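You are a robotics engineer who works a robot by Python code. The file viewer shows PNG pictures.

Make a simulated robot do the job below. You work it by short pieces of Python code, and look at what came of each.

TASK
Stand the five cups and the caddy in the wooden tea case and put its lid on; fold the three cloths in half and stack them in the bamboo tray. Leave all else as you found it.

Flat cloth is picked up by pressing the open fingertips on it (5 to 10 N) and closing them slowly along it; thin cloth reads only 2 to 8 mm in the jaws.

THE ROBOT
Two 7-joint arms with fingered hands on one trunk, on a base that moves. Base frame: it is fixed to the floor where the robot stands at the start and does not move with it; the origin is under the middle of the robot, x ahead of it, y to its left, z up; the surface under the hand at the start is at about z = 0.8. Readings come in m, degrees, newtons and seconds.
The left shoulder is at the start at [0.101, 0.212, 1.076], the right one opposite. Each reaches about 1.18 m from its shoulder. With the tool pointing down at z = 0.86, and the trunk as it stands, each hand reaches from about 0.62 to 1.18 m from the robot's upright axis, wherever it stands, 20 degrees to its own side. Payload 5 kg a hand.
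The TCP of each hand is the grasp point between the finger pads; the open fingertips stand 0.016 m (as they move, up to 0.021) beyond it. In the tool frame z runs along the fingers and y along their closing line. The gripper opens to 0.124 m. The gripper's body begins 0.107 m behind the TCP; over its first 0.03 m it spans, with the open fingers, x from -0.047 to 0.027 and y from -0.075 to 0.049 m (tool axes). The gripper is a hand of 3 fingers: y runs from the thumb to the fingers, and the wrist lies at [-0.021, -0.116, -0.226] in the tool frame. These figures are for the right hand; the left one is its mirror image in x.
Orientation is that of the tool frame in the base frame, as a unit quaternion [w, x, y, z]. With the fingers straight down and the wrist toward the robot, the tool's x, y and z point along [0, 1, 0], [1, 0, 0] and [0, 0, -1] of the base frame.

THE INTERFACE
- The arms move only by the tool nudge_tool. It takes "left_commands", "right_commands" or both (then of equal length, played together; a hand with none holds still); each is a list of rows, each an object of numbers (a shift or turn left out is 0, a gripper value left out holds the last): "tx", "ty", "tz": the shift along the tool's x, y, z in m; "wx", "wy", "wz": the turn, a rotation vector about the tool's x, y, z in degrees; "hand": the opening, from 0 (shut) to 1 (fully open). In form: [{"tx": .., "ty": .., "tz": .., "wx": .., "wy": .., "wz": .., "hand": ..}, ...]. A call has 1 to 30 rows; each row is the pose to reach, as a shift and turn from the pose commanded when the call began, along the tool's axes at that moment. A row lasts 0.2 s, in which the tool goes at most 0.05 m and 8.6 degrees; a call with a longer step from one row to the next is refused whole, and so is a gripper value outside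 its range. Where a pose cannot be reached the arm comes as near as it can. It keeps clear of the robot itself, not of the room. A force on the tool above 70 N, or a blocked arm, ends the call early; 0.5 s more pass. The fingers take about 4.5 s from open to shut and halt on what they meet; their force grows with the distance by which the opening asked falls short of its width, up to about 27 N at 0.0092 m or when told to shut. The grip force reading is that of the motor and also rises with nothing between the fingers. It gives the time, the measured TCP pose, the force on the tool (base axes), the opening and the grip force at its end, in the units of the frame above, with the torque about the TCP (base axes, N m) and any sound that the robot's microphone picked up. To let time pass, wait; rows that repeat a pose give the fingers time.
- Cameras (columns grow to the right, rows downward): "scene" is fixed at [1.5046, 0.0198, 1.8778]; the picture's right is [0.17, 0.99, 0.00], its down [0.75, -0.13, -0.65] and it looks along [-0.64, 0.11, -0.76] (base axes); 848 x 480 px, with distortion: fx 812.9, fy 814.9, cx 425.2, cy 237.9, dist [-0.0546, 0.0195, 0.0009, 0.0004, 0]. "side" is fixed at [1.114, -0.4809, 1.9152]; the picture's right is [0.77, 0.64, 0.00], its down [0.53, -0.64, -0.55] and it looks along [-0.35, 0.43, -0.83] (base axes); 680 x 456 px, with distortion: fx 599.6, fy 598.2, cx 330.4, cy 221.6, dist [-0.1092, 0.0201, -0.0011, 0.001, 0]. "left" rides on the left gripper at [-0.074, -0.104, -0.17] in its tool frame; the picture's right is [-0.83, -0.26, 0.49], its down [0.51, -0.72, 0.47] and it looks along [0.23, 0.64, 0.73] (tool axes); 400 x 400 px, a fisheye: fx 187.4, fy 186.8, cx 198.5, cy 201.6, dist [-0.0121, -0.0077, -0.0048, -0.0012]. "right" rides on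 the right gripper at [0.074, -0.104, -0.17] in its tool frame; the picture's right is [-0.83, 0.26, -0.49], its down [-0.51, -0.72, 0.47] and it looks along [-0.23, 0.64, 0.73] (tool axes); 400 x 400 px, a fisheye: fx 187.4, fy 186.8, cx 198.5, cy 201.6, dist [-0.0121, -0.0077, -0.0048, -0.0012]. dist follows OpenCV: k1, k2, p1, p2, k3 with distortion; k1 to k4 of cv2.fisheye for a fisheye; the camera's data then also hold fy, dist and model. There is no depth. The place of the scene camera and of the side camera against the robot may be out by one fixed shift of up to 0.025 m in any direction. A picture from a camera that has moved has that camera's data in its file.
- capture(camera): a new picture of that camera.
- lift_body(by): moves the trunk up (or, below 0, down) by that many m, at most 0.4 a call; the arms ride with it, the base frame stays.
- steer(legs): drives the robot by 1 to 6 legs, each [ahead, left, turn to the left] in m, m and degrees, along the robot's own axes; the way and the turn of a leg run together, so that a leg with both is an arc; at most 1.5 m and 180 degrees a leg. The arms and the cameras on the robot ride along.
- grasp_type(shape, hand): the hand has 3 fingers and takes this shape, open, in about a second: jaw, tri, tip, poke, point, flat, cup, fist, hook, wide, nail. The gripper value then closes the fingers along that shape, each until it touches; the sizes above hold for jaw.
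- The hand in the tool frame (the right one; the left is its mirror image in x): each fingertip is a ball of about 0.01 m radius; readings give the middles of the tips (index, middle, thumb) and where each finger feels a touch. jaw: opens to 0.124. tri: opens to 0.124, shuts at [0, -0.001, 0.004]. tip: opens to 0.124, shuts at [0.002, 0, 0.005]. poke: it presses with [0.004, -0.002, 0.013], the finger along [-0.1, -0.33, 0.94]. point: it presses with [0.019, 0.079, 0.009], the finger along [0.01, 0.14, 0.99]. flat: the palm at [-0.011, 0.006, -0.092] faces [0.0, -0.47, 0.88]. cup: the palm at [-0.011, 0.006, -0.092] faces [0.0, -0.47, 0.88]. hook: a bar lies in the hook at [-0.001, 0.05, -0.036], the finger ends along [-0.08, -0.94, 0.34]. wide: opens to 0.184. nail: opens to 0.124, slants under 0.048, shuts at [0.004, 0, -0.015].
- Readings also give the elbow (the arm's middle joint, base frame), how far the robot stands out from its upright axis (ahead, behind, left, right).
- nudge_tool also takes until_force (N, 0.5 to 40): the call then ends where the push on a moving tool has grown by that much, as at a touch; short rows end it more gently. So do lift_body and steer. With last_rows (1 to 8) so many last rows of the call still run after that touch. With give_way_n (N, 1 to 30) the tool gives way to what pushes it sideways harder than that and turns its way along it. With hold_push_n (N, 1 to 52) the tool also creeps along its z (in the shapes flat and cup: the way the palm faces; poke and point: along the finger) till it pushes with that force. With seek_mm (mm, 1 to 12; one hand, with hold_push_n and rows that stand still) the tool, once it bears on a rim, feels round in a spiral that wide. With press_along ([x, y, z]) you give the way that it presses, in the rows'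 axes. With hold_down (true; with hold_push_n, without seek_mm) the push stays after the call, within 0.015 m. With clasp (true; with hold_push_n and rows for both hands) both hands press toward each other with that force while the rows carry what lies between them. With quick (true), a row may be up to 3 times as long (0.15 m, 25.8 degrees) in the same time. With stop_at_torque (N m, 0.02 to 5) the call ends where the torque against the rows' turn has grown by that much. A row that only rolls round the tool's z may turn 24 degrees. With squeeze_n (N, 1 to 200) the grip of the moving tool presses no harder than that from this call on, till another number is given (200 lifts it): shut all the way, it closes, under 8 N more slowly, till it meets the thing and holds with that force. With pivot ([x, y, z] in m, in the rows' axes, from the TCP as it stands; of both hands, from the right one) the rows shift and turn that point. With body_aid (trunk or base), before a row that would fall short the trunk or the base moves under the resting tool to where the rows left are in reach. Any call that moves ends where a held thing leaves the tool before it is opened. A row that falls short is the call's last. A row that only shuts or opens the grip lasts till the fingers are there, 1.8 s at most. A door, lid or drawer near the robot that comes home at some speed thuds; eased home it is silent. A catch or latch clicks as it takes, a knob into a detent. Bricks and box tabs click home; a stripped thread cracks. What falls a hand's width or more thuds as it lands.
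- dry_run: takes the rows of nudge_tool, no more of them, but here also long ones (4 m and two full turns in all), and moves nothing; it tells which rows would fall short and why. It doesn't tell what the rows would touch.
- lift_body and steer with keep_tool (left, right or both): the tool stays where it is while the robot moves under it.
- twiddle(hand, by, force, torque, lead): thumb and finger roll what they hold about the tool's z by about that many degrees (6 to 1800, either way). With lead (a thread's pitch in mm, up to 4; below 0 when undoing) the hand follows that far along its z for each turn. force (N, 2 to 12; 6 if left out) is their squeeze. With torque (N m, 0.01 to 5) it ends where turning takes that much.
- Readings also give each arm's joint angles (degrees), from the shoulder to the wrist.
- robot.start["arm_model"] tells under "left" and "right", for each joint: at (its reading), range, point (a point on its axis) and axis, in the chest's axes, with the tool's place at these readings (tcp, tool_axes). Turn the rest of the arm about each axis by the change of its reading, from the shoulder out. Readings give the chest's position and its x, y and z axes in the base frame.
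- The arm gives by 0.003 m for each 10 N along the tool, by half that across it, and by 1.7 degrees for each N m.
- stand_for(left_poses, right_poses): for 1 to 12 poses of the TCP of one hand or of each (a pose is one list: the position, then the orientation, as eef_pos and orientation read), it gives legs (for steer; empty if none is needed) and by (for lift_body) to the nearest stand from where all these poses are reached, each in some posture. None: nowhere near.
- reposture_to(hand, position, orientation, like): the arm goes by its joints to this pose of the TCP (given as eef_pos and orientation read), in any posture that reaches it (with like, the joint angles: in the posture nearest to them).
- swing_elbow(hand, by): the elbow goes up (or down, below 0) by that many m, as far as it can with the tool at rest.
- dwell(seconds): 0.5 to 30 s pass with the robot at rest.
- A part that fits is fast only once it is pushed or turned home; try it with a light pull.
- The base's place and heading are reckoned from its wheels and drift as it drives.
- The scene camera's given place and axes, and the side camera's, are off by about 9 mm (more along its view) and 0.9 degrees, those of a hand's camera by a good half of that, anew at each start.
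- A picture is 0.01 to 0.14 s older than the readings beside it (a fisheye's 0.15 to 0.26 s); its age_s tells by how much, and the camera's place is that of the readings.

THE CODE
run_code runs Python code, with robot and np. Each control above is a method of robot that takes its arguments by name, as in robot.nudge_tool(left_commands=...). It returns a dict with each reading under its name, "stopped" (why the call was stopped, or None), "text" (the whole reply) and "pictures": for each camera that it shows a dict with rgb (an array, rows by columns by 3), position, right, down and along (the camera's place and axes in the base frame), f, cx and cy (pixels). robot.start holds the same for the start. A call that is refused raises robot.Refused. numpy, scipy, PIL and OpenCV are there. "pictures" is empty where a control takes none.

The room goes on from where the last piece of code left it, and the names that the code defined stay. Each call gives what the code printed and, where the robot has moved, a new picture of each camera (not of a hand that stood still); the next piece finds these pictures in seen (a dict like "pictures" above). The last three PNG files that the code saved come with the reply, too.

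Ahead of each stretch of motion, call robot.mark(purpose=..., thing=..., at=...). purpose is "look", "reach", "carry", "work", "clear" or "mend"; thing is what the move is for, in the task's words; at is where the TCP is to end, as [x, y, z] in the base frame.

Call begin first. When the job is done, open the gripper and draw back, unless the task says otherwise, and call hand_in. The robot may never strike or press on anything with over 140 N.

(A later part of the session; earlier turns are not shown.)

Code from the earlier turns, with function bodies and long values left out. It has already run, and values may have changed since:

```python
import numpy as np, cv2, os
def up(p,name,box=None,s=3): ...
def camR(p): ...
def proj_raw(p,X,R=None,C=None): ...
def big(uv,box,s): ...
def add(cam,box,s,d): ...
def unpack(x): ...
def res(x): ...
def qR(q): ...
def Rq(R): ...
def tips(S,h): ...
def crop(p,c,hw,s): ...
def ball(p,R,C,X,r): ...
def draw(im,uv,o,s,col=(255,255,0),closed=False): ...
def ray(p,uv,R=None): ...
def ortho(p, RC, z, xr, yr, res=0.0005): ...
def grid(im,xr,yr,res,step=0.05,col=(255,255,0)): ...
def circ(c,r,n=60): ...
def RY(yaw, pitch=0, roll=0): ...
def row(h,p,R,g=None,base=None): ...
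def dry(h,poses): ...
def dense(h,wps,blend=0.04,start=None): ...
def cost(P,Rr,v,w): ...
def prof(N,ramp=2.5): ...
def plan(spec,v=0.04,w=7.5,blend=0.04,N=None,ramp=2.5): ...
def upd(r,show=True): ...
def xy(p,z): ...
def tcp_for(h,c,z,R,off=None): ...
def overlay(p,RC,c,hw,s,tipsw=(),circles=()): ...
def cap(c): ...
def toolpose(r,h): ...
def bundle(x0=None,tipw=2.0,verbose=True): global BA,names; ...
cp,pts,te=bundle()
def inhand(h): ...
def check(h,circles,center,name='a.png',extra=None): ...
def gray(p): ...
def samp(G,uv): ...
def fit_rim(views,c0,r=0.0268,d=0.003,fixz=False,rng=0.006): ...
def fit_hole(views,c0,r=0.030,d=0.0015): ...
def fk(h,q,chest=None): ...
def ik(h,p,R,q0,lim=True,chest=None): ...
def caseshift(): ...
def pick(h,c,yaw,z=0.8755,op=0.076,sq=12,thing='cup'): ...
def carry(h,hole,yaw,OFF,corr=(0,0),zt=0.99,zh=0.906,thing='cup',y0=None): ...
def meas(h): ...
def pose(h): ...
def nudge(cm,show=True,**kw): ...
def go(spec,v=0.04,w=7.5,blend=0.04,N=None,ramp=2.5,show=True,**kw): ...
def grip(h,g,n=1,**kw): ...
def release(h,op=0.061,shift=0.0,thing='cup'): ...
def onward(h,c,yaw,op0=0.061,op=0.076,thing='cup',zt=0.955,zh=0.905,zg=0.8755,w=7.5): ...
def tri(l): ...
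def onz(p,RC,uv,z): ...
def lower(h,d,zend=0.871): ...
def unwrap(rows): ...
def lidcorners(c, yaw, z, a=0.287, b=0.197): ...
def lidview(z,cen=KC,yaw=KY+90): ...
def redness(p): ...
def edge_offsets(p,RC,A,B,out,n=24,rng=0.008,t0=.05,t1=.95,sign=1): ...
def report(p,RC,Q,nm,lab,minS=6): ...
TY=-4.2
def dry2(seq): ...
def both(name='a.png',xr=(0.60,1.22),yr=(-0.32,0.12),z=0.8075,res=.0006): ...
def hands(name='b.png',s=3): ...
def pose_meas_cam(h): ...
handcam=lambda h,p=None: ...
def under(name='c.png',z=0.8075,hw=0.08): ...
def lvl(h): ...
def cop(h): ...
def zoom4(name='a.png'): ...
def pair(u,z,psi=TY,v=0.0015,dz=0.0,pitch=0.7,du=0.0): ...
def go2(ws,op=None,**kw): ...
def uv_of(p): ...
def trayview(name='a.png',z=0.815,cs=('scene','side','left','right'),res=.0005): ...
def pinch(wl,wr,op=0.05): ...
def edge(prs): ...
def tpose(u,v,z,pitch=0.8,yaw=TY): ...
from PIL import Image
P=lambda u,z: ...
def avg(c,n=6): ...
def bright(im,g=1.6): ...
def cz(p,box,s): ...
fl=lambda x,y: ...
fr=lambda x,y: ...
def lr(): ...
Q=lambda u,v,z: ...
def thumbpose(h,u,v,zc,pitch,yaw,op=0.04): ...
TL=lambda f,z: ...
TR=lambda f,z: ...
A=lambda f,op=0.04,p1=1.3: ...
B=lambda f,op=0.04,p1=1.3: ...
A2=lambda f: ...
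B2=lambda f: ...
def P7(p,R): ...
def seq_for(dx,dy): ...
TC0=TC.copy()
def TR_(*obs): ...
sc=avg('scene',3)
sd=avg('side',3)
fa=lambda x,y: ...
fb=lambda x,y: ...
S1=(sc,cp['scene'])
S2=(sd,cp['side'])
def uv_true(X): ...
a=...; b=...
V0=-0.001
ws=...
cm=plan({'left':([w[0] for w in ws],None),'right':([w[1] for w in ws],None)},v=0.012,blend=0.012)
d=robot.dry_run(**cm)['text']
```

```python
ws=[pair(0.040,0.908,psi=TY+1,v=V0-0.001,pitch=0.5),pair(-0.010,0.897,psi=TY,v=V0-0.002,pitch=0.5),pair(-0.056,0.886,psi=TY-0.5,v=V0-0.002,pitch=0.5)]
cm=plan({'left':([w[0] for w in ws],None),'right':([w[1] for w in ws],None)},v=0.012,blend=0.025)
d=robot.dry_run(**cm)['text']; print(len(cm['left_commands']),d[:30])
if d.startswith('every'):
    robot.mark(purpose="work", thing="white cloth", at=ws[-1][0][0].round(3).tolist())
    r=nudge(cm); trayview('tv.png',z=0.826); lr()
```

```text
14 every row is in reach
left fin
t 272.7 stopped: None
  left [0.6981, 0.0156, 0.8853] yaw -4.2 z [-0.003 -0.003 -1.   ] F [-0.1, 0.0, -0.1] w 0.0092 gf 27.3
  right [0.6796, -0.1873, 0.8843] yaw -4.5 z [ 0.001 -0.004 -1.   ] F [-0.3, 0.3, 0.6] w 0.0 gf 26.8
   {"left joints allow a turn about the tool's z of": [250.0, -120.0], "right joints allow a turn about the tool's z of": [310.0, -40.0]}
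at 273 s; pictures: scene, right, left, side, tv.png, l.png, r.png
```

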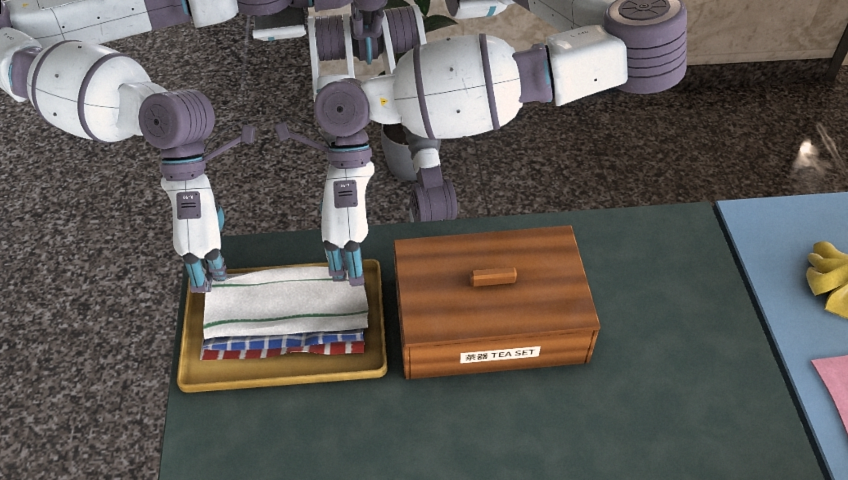

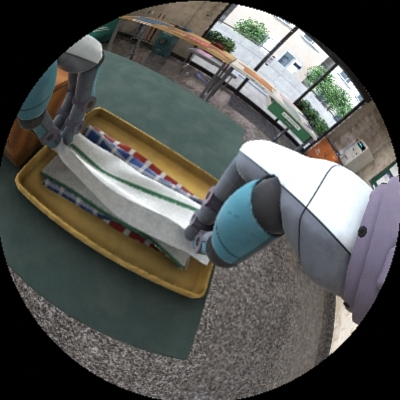

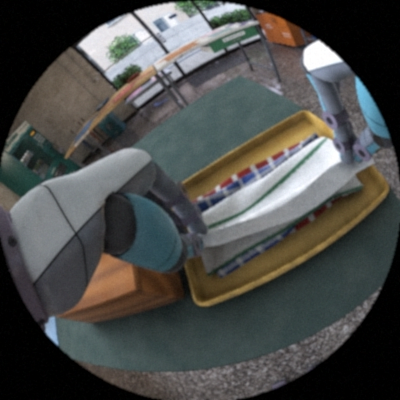

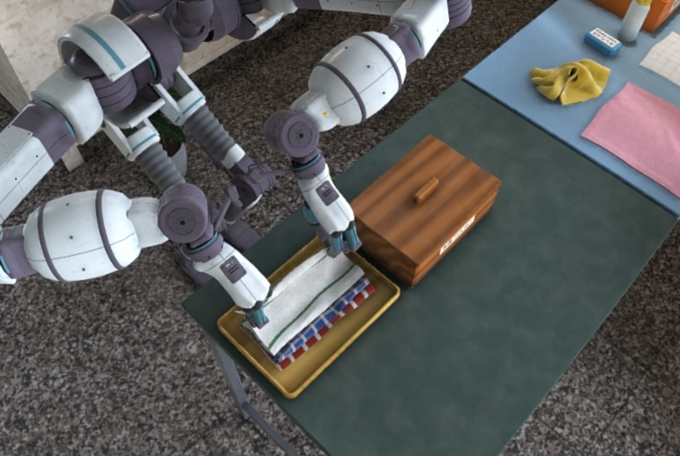

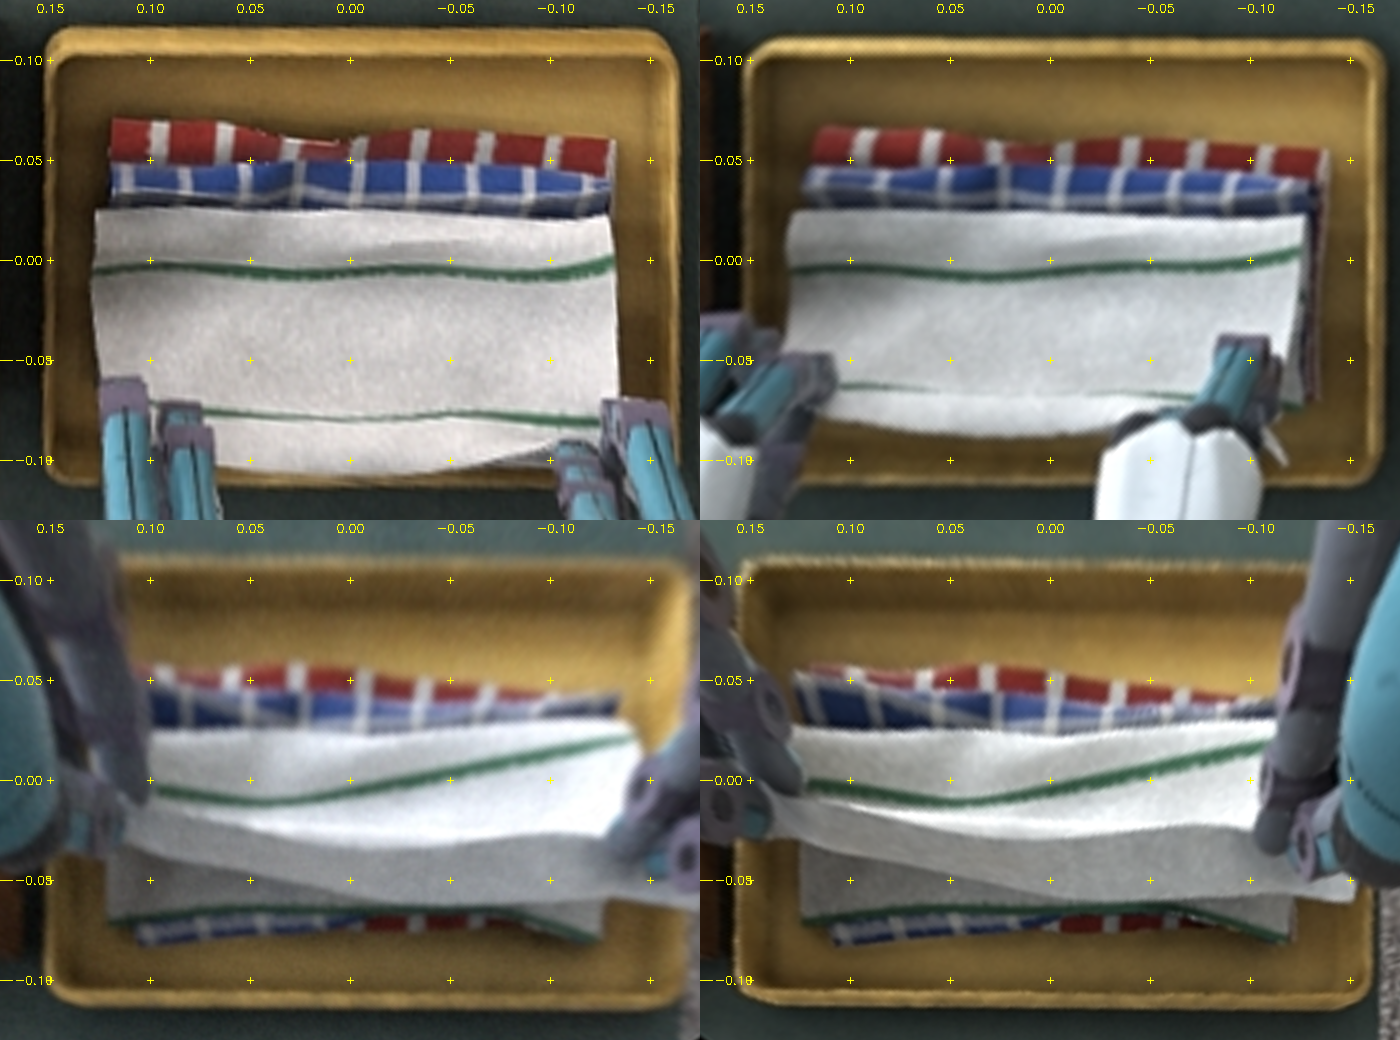

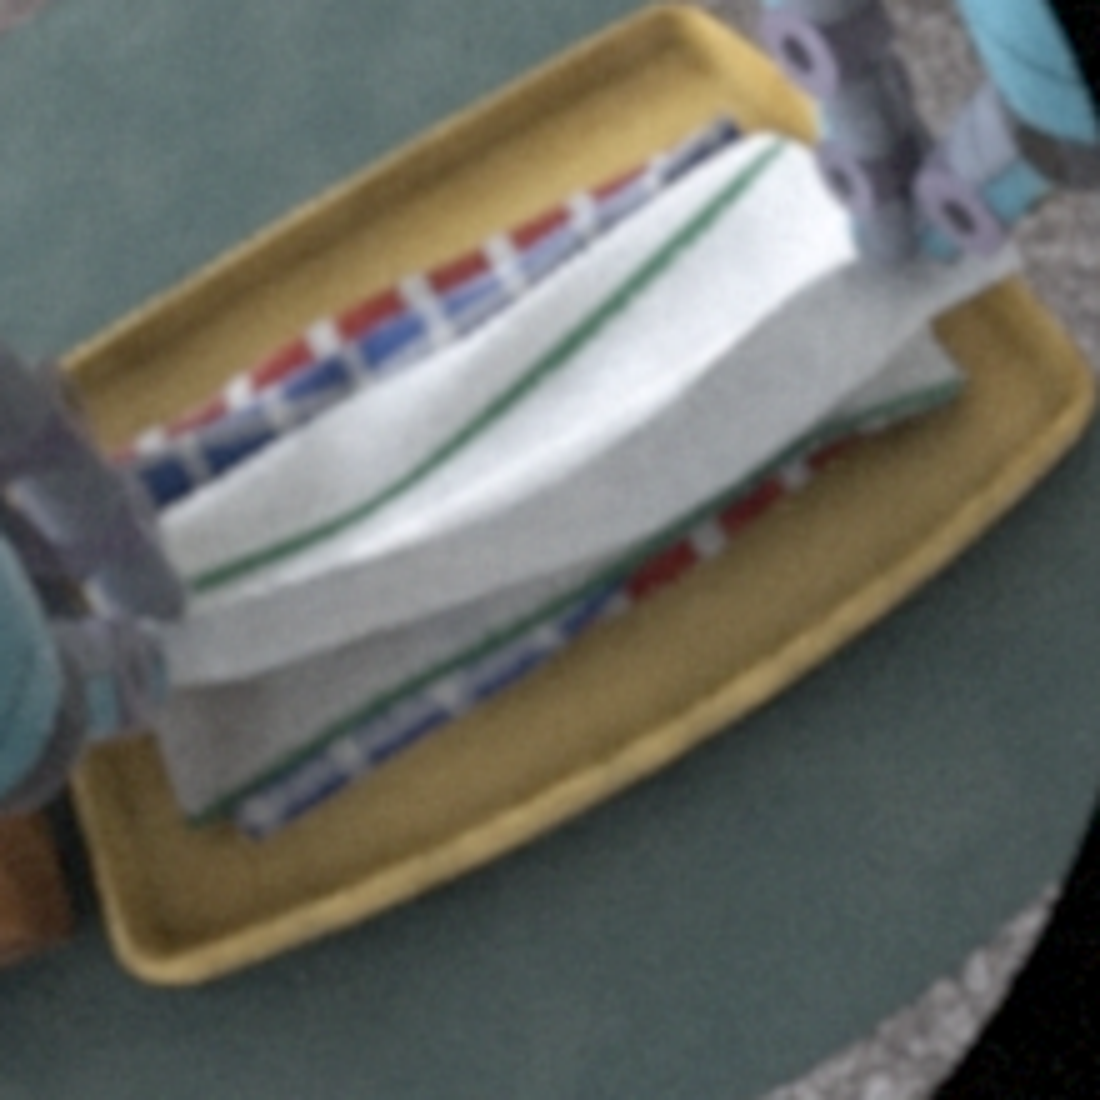

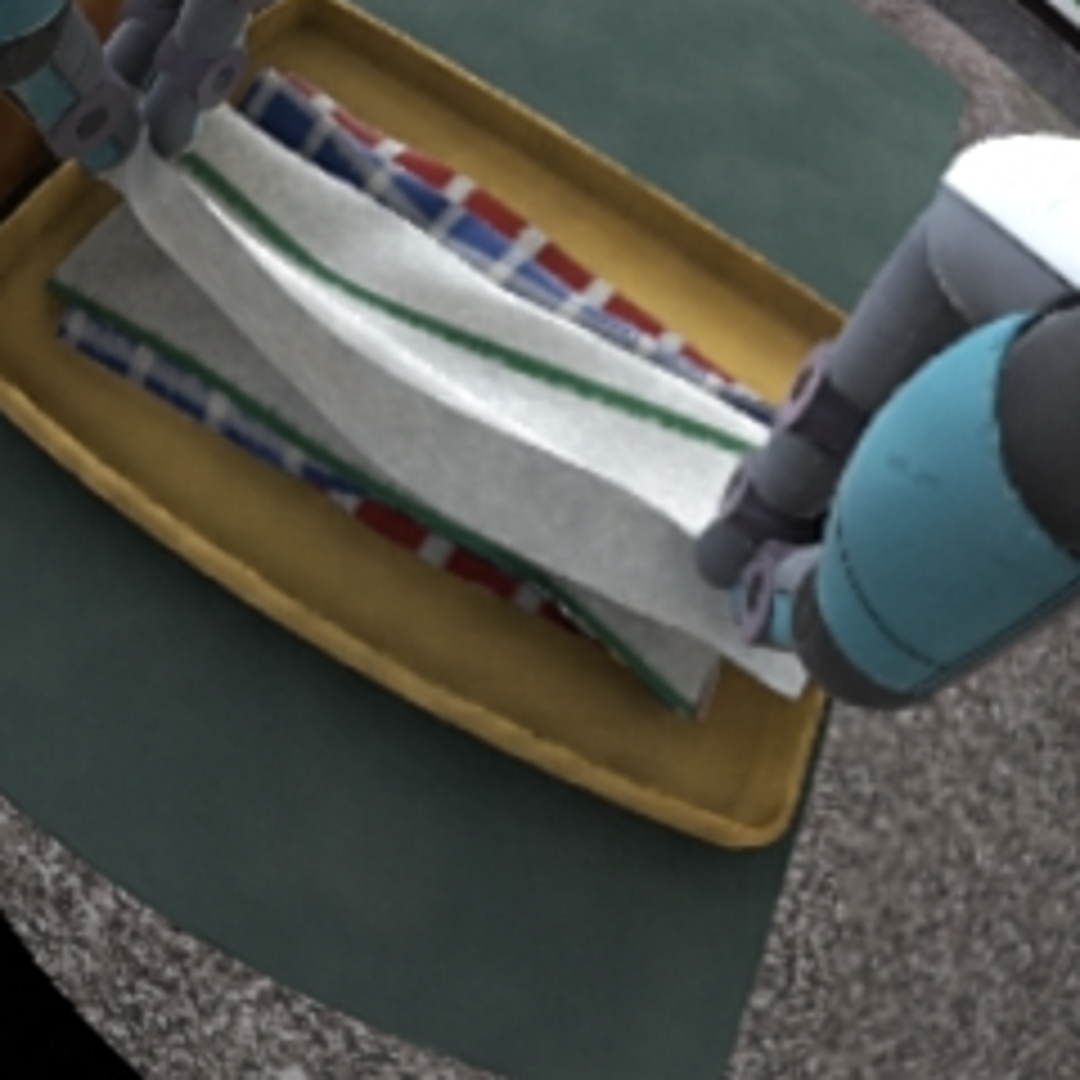

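```python
ws=[pair(-0.048,0.863,psi=TY,v=V0-0.001,pitch=0.5),pair(-0.026,0.844,psi=TY+1,v=V0-0.001,pitch=0.5)]
cm=plan({'left':([w[0] for w in ws],None),'right':([w[1] for w in ws],None)},v=0.009,blend=0.01,ramp=2)
robot.mark(purpose="work", thing="white cloth", at=ws[-1][0][0].round(3).tolist())
r=nudge(cm); trayview('tv.png',z=0.828); lr()
```

```text
t 275.0 stopped: None
  left [0.7248, 0.0136, 0.8432] yaw -4.3 z [-0.001 -0.001 -1.   ] F [0.0, -0.3, 0.0] w 0.0092 gf 27.0
  right [0.7126, -0.1897, 0.8414] yaw -4.5 z [ 0.008 -0.003 -1.   ] F [-0.1, 0.3, 0.6] w 0.0 gf 26.9
   {"left joints allow a turn about the tool's z of": [250.0, -90.0], "right joints allow a turn about the tool's z of": [310.0, -40.0]}
at 275 s; pictures: scene, right, left, side, tv.png, l.png, r.png
```

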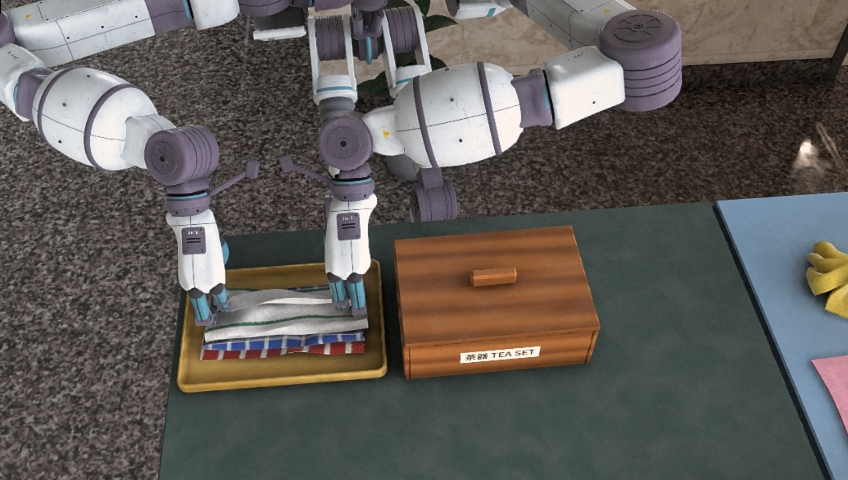

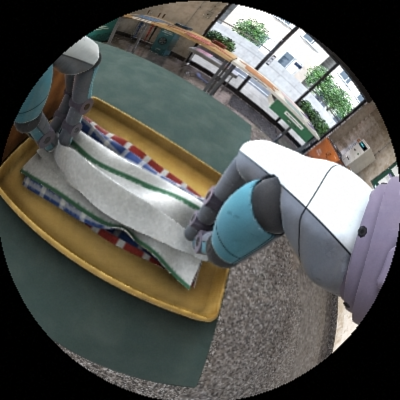

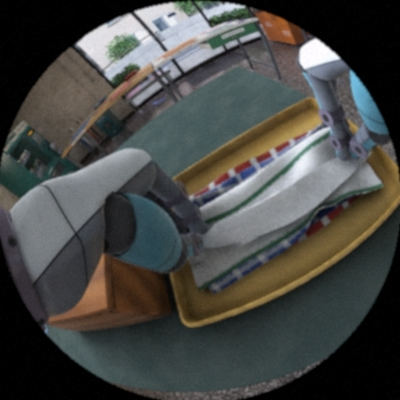

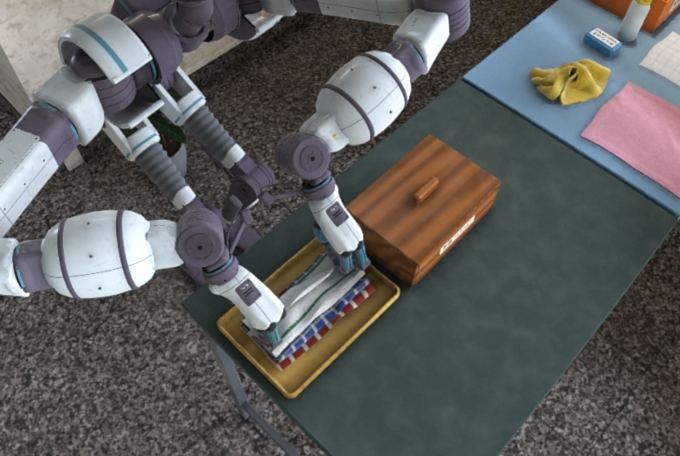

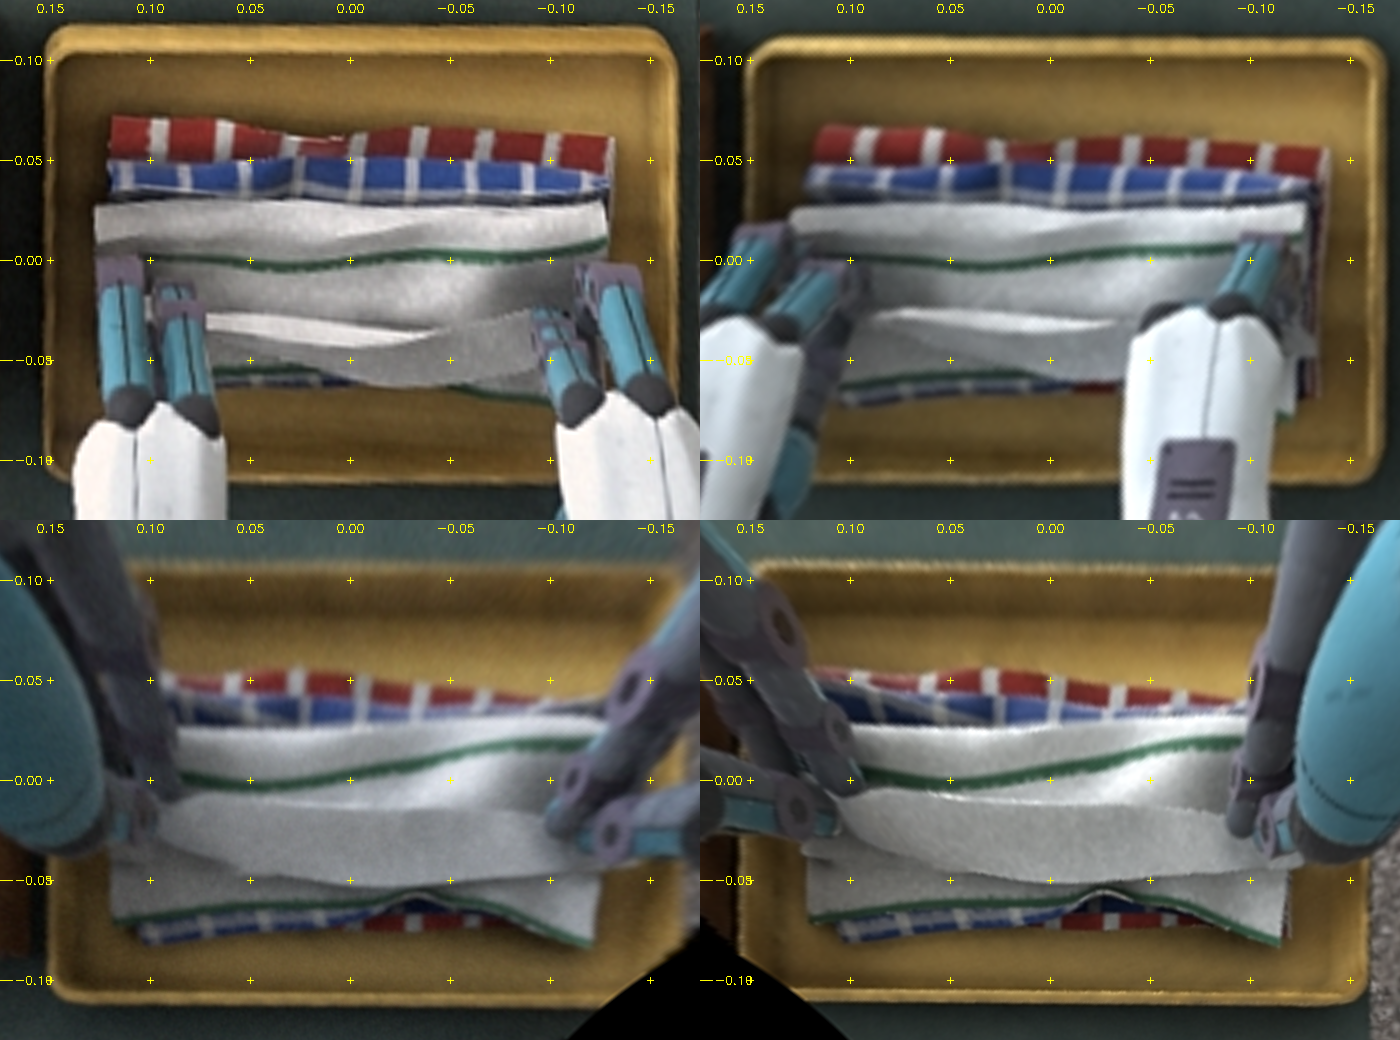

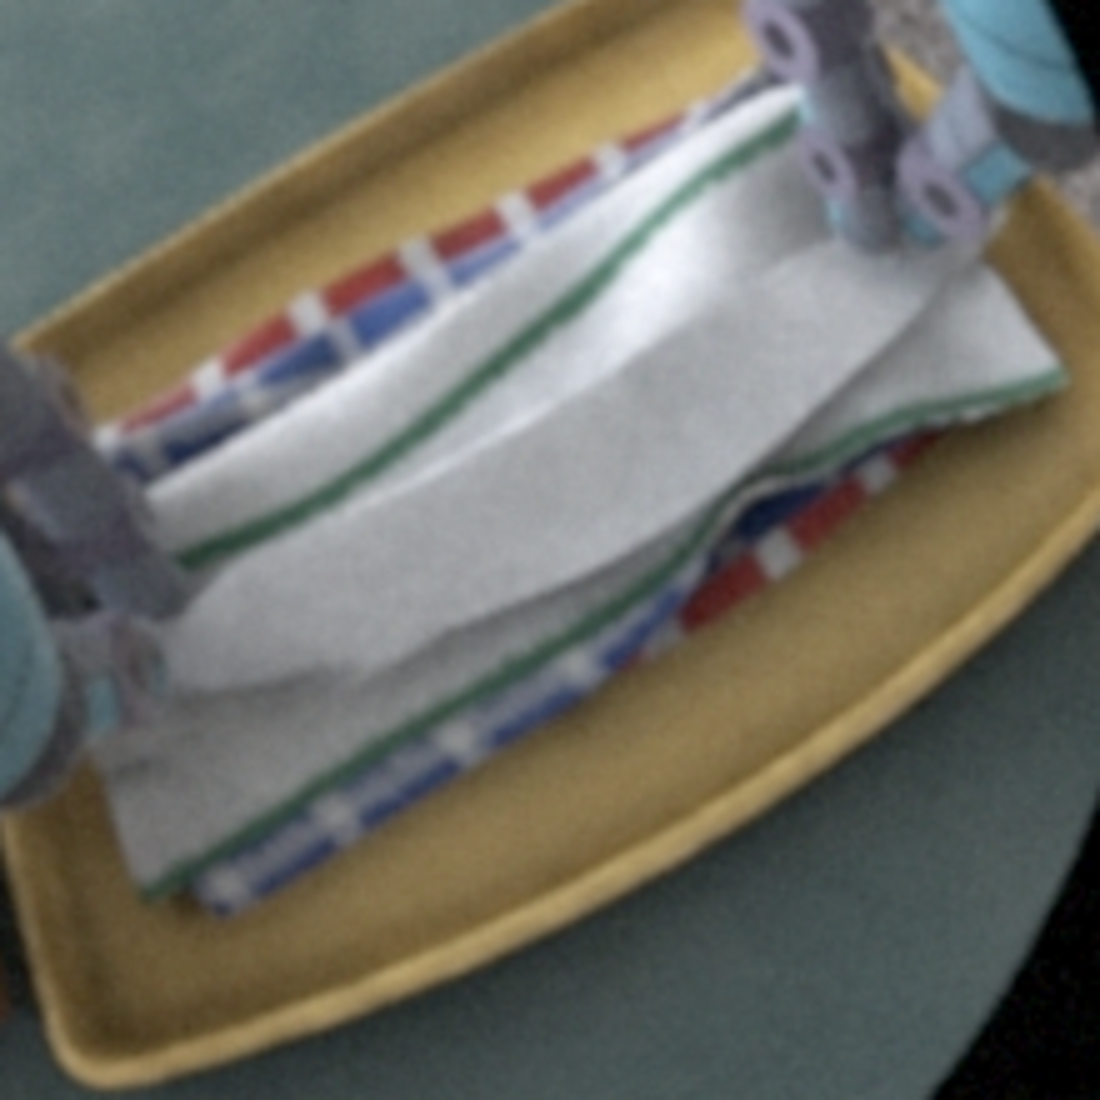

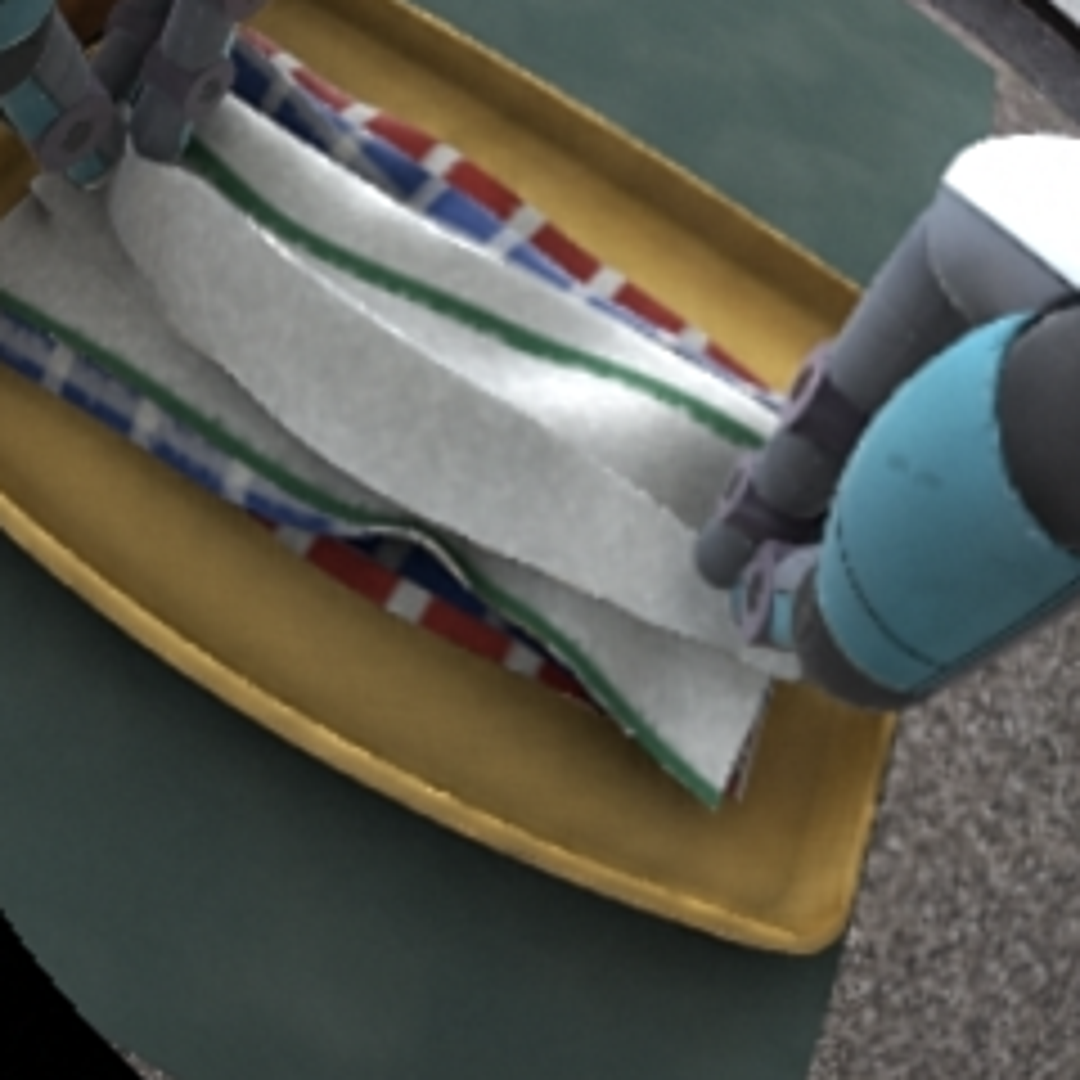

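```python
ws=[pair(-0.012,0.885,psi=TY+1,v=V0-0.001,pitch=0.5),pair(0.035,0.915,psi=TY+1,v=V0-0.001,pitch=0.5),pair(0.092,0.902,psi=TY+1,v=V0-0.001,pitch=0.5),pair(0.087,0.892,psi=TY+1,v=V0-0.001,pitch=0.5)]
cm=plan({'left':([w[0] for w in ws],None),'right':([w[1] for w in ws],None)},v=0.013,blend=0.02,ramp=2)
robot.mark(purpose="mend", thing="white cloth", at=ws[-1][0][0].round(3).tolist())
r=nudge(cm); trayview('tv.png',z=0.828)
```

```text
t 278.5 stopped: None
  left [0.8376, 0.0057, 0.8898] yaw -4.3 z [-0.001 -0.001 -1.   ] F [0.1, 0.0, -0.2] w 0.0092 gf 27.1
  right [0.8248, -0.1981, 0.8898] yaw -4.5 z [ 0.01  -0.005 -1.   ] F [0.0, 0.4, 0.5] w 0.0 gf 27.2
   {"left joints allow a turn about the tool's z of": [220.0, -120.0], "right joints allow a turn about the tool's z of": [310.0, -30.0]}
at 279 s; pictures: scene, right, left, side, tv.png
```

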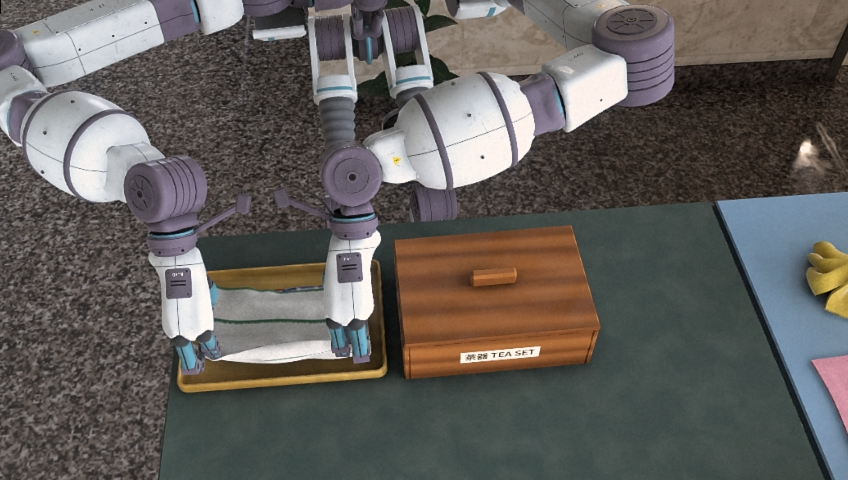

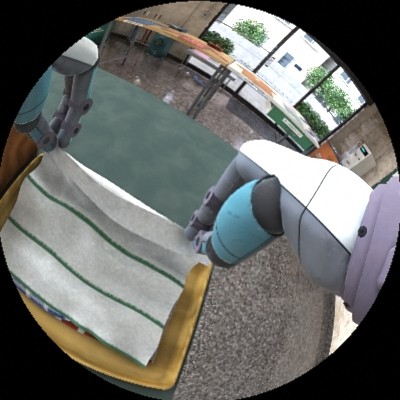

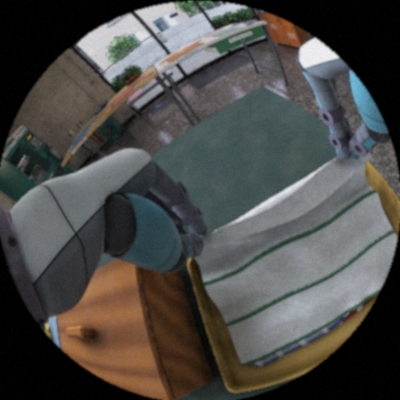

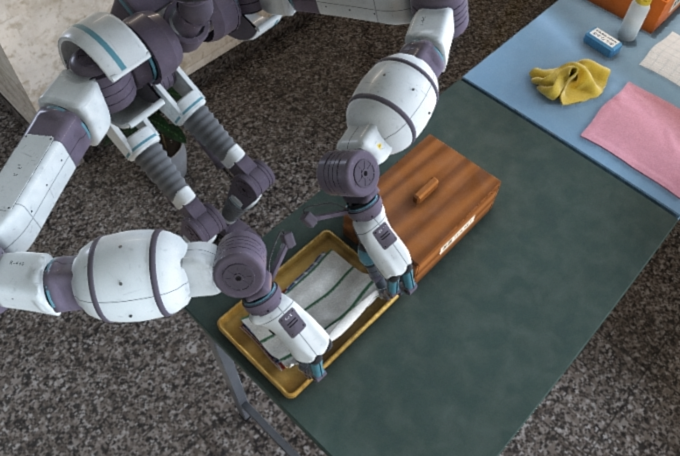

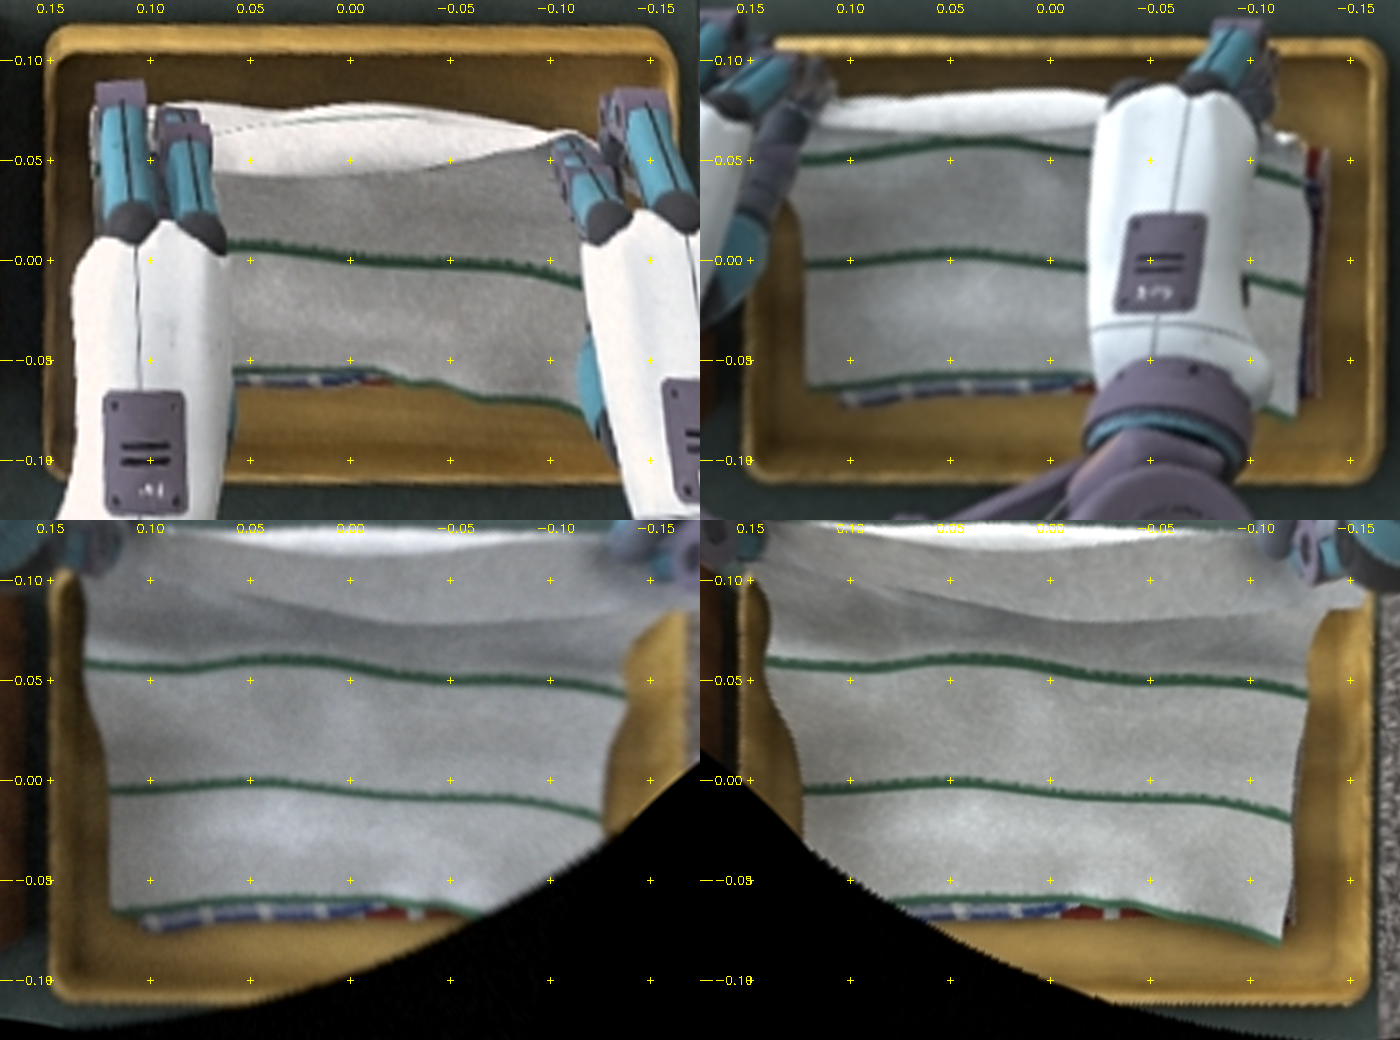

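```python
ws=[pair(0.050,0.896,psi=TY-1,v=V0-0.001,pitch=0.5),pair(0.002,0.884,psi=TY-3,v=V0-0.001,pitch=0.5),pair(-0.020,0.865,psi=TY-3.3,v=V0-0.001,pitch=0.5),pair(-0.022,0.848,psi=TY-3.3,v=V0-0.001,pitch=0.5)]
cm=plan({'left':([w[0] for w in ws],None),'right':([w[1] for w in ws],None)},v=0.011,blend=0.015,ramp=2)
robot.mark(purpose="work", thing="white cloth", at=ws[-1][0][0].round(3).tolist())
r=nudge(cm); trayview('tv.png',z=0.830); lr()
print(uv_of(meas('left')[0]),uv_of(meas('right')[0]))
```

```text
t 281.8 stopped: None
  left [0.7371, 0.0126, 0.8463] yaw -4.2 z [-0.001 -0.001 -1.   ] F [0.2, -0.4, 0.2] w 0.0092 gf 27.0
  right [0.7084, -0.1893, 0.8451] yaw -4.5 z [ 0.001 -0.001 -1.   ] F [-0.2, 0.5, 0.7] w 0.0 gf 26.9
   {"left joints allow a turn about the tool's z of": [240.0, -90.0], "right joints allow a turn about the tool's z of": [310.0, -40.0]}
[-0.01524655  0.09975125] [-0.02908268 -0.10370847]
at 282 s; pictures: scene, right, left, side, tv.png, l.png, r.png
```

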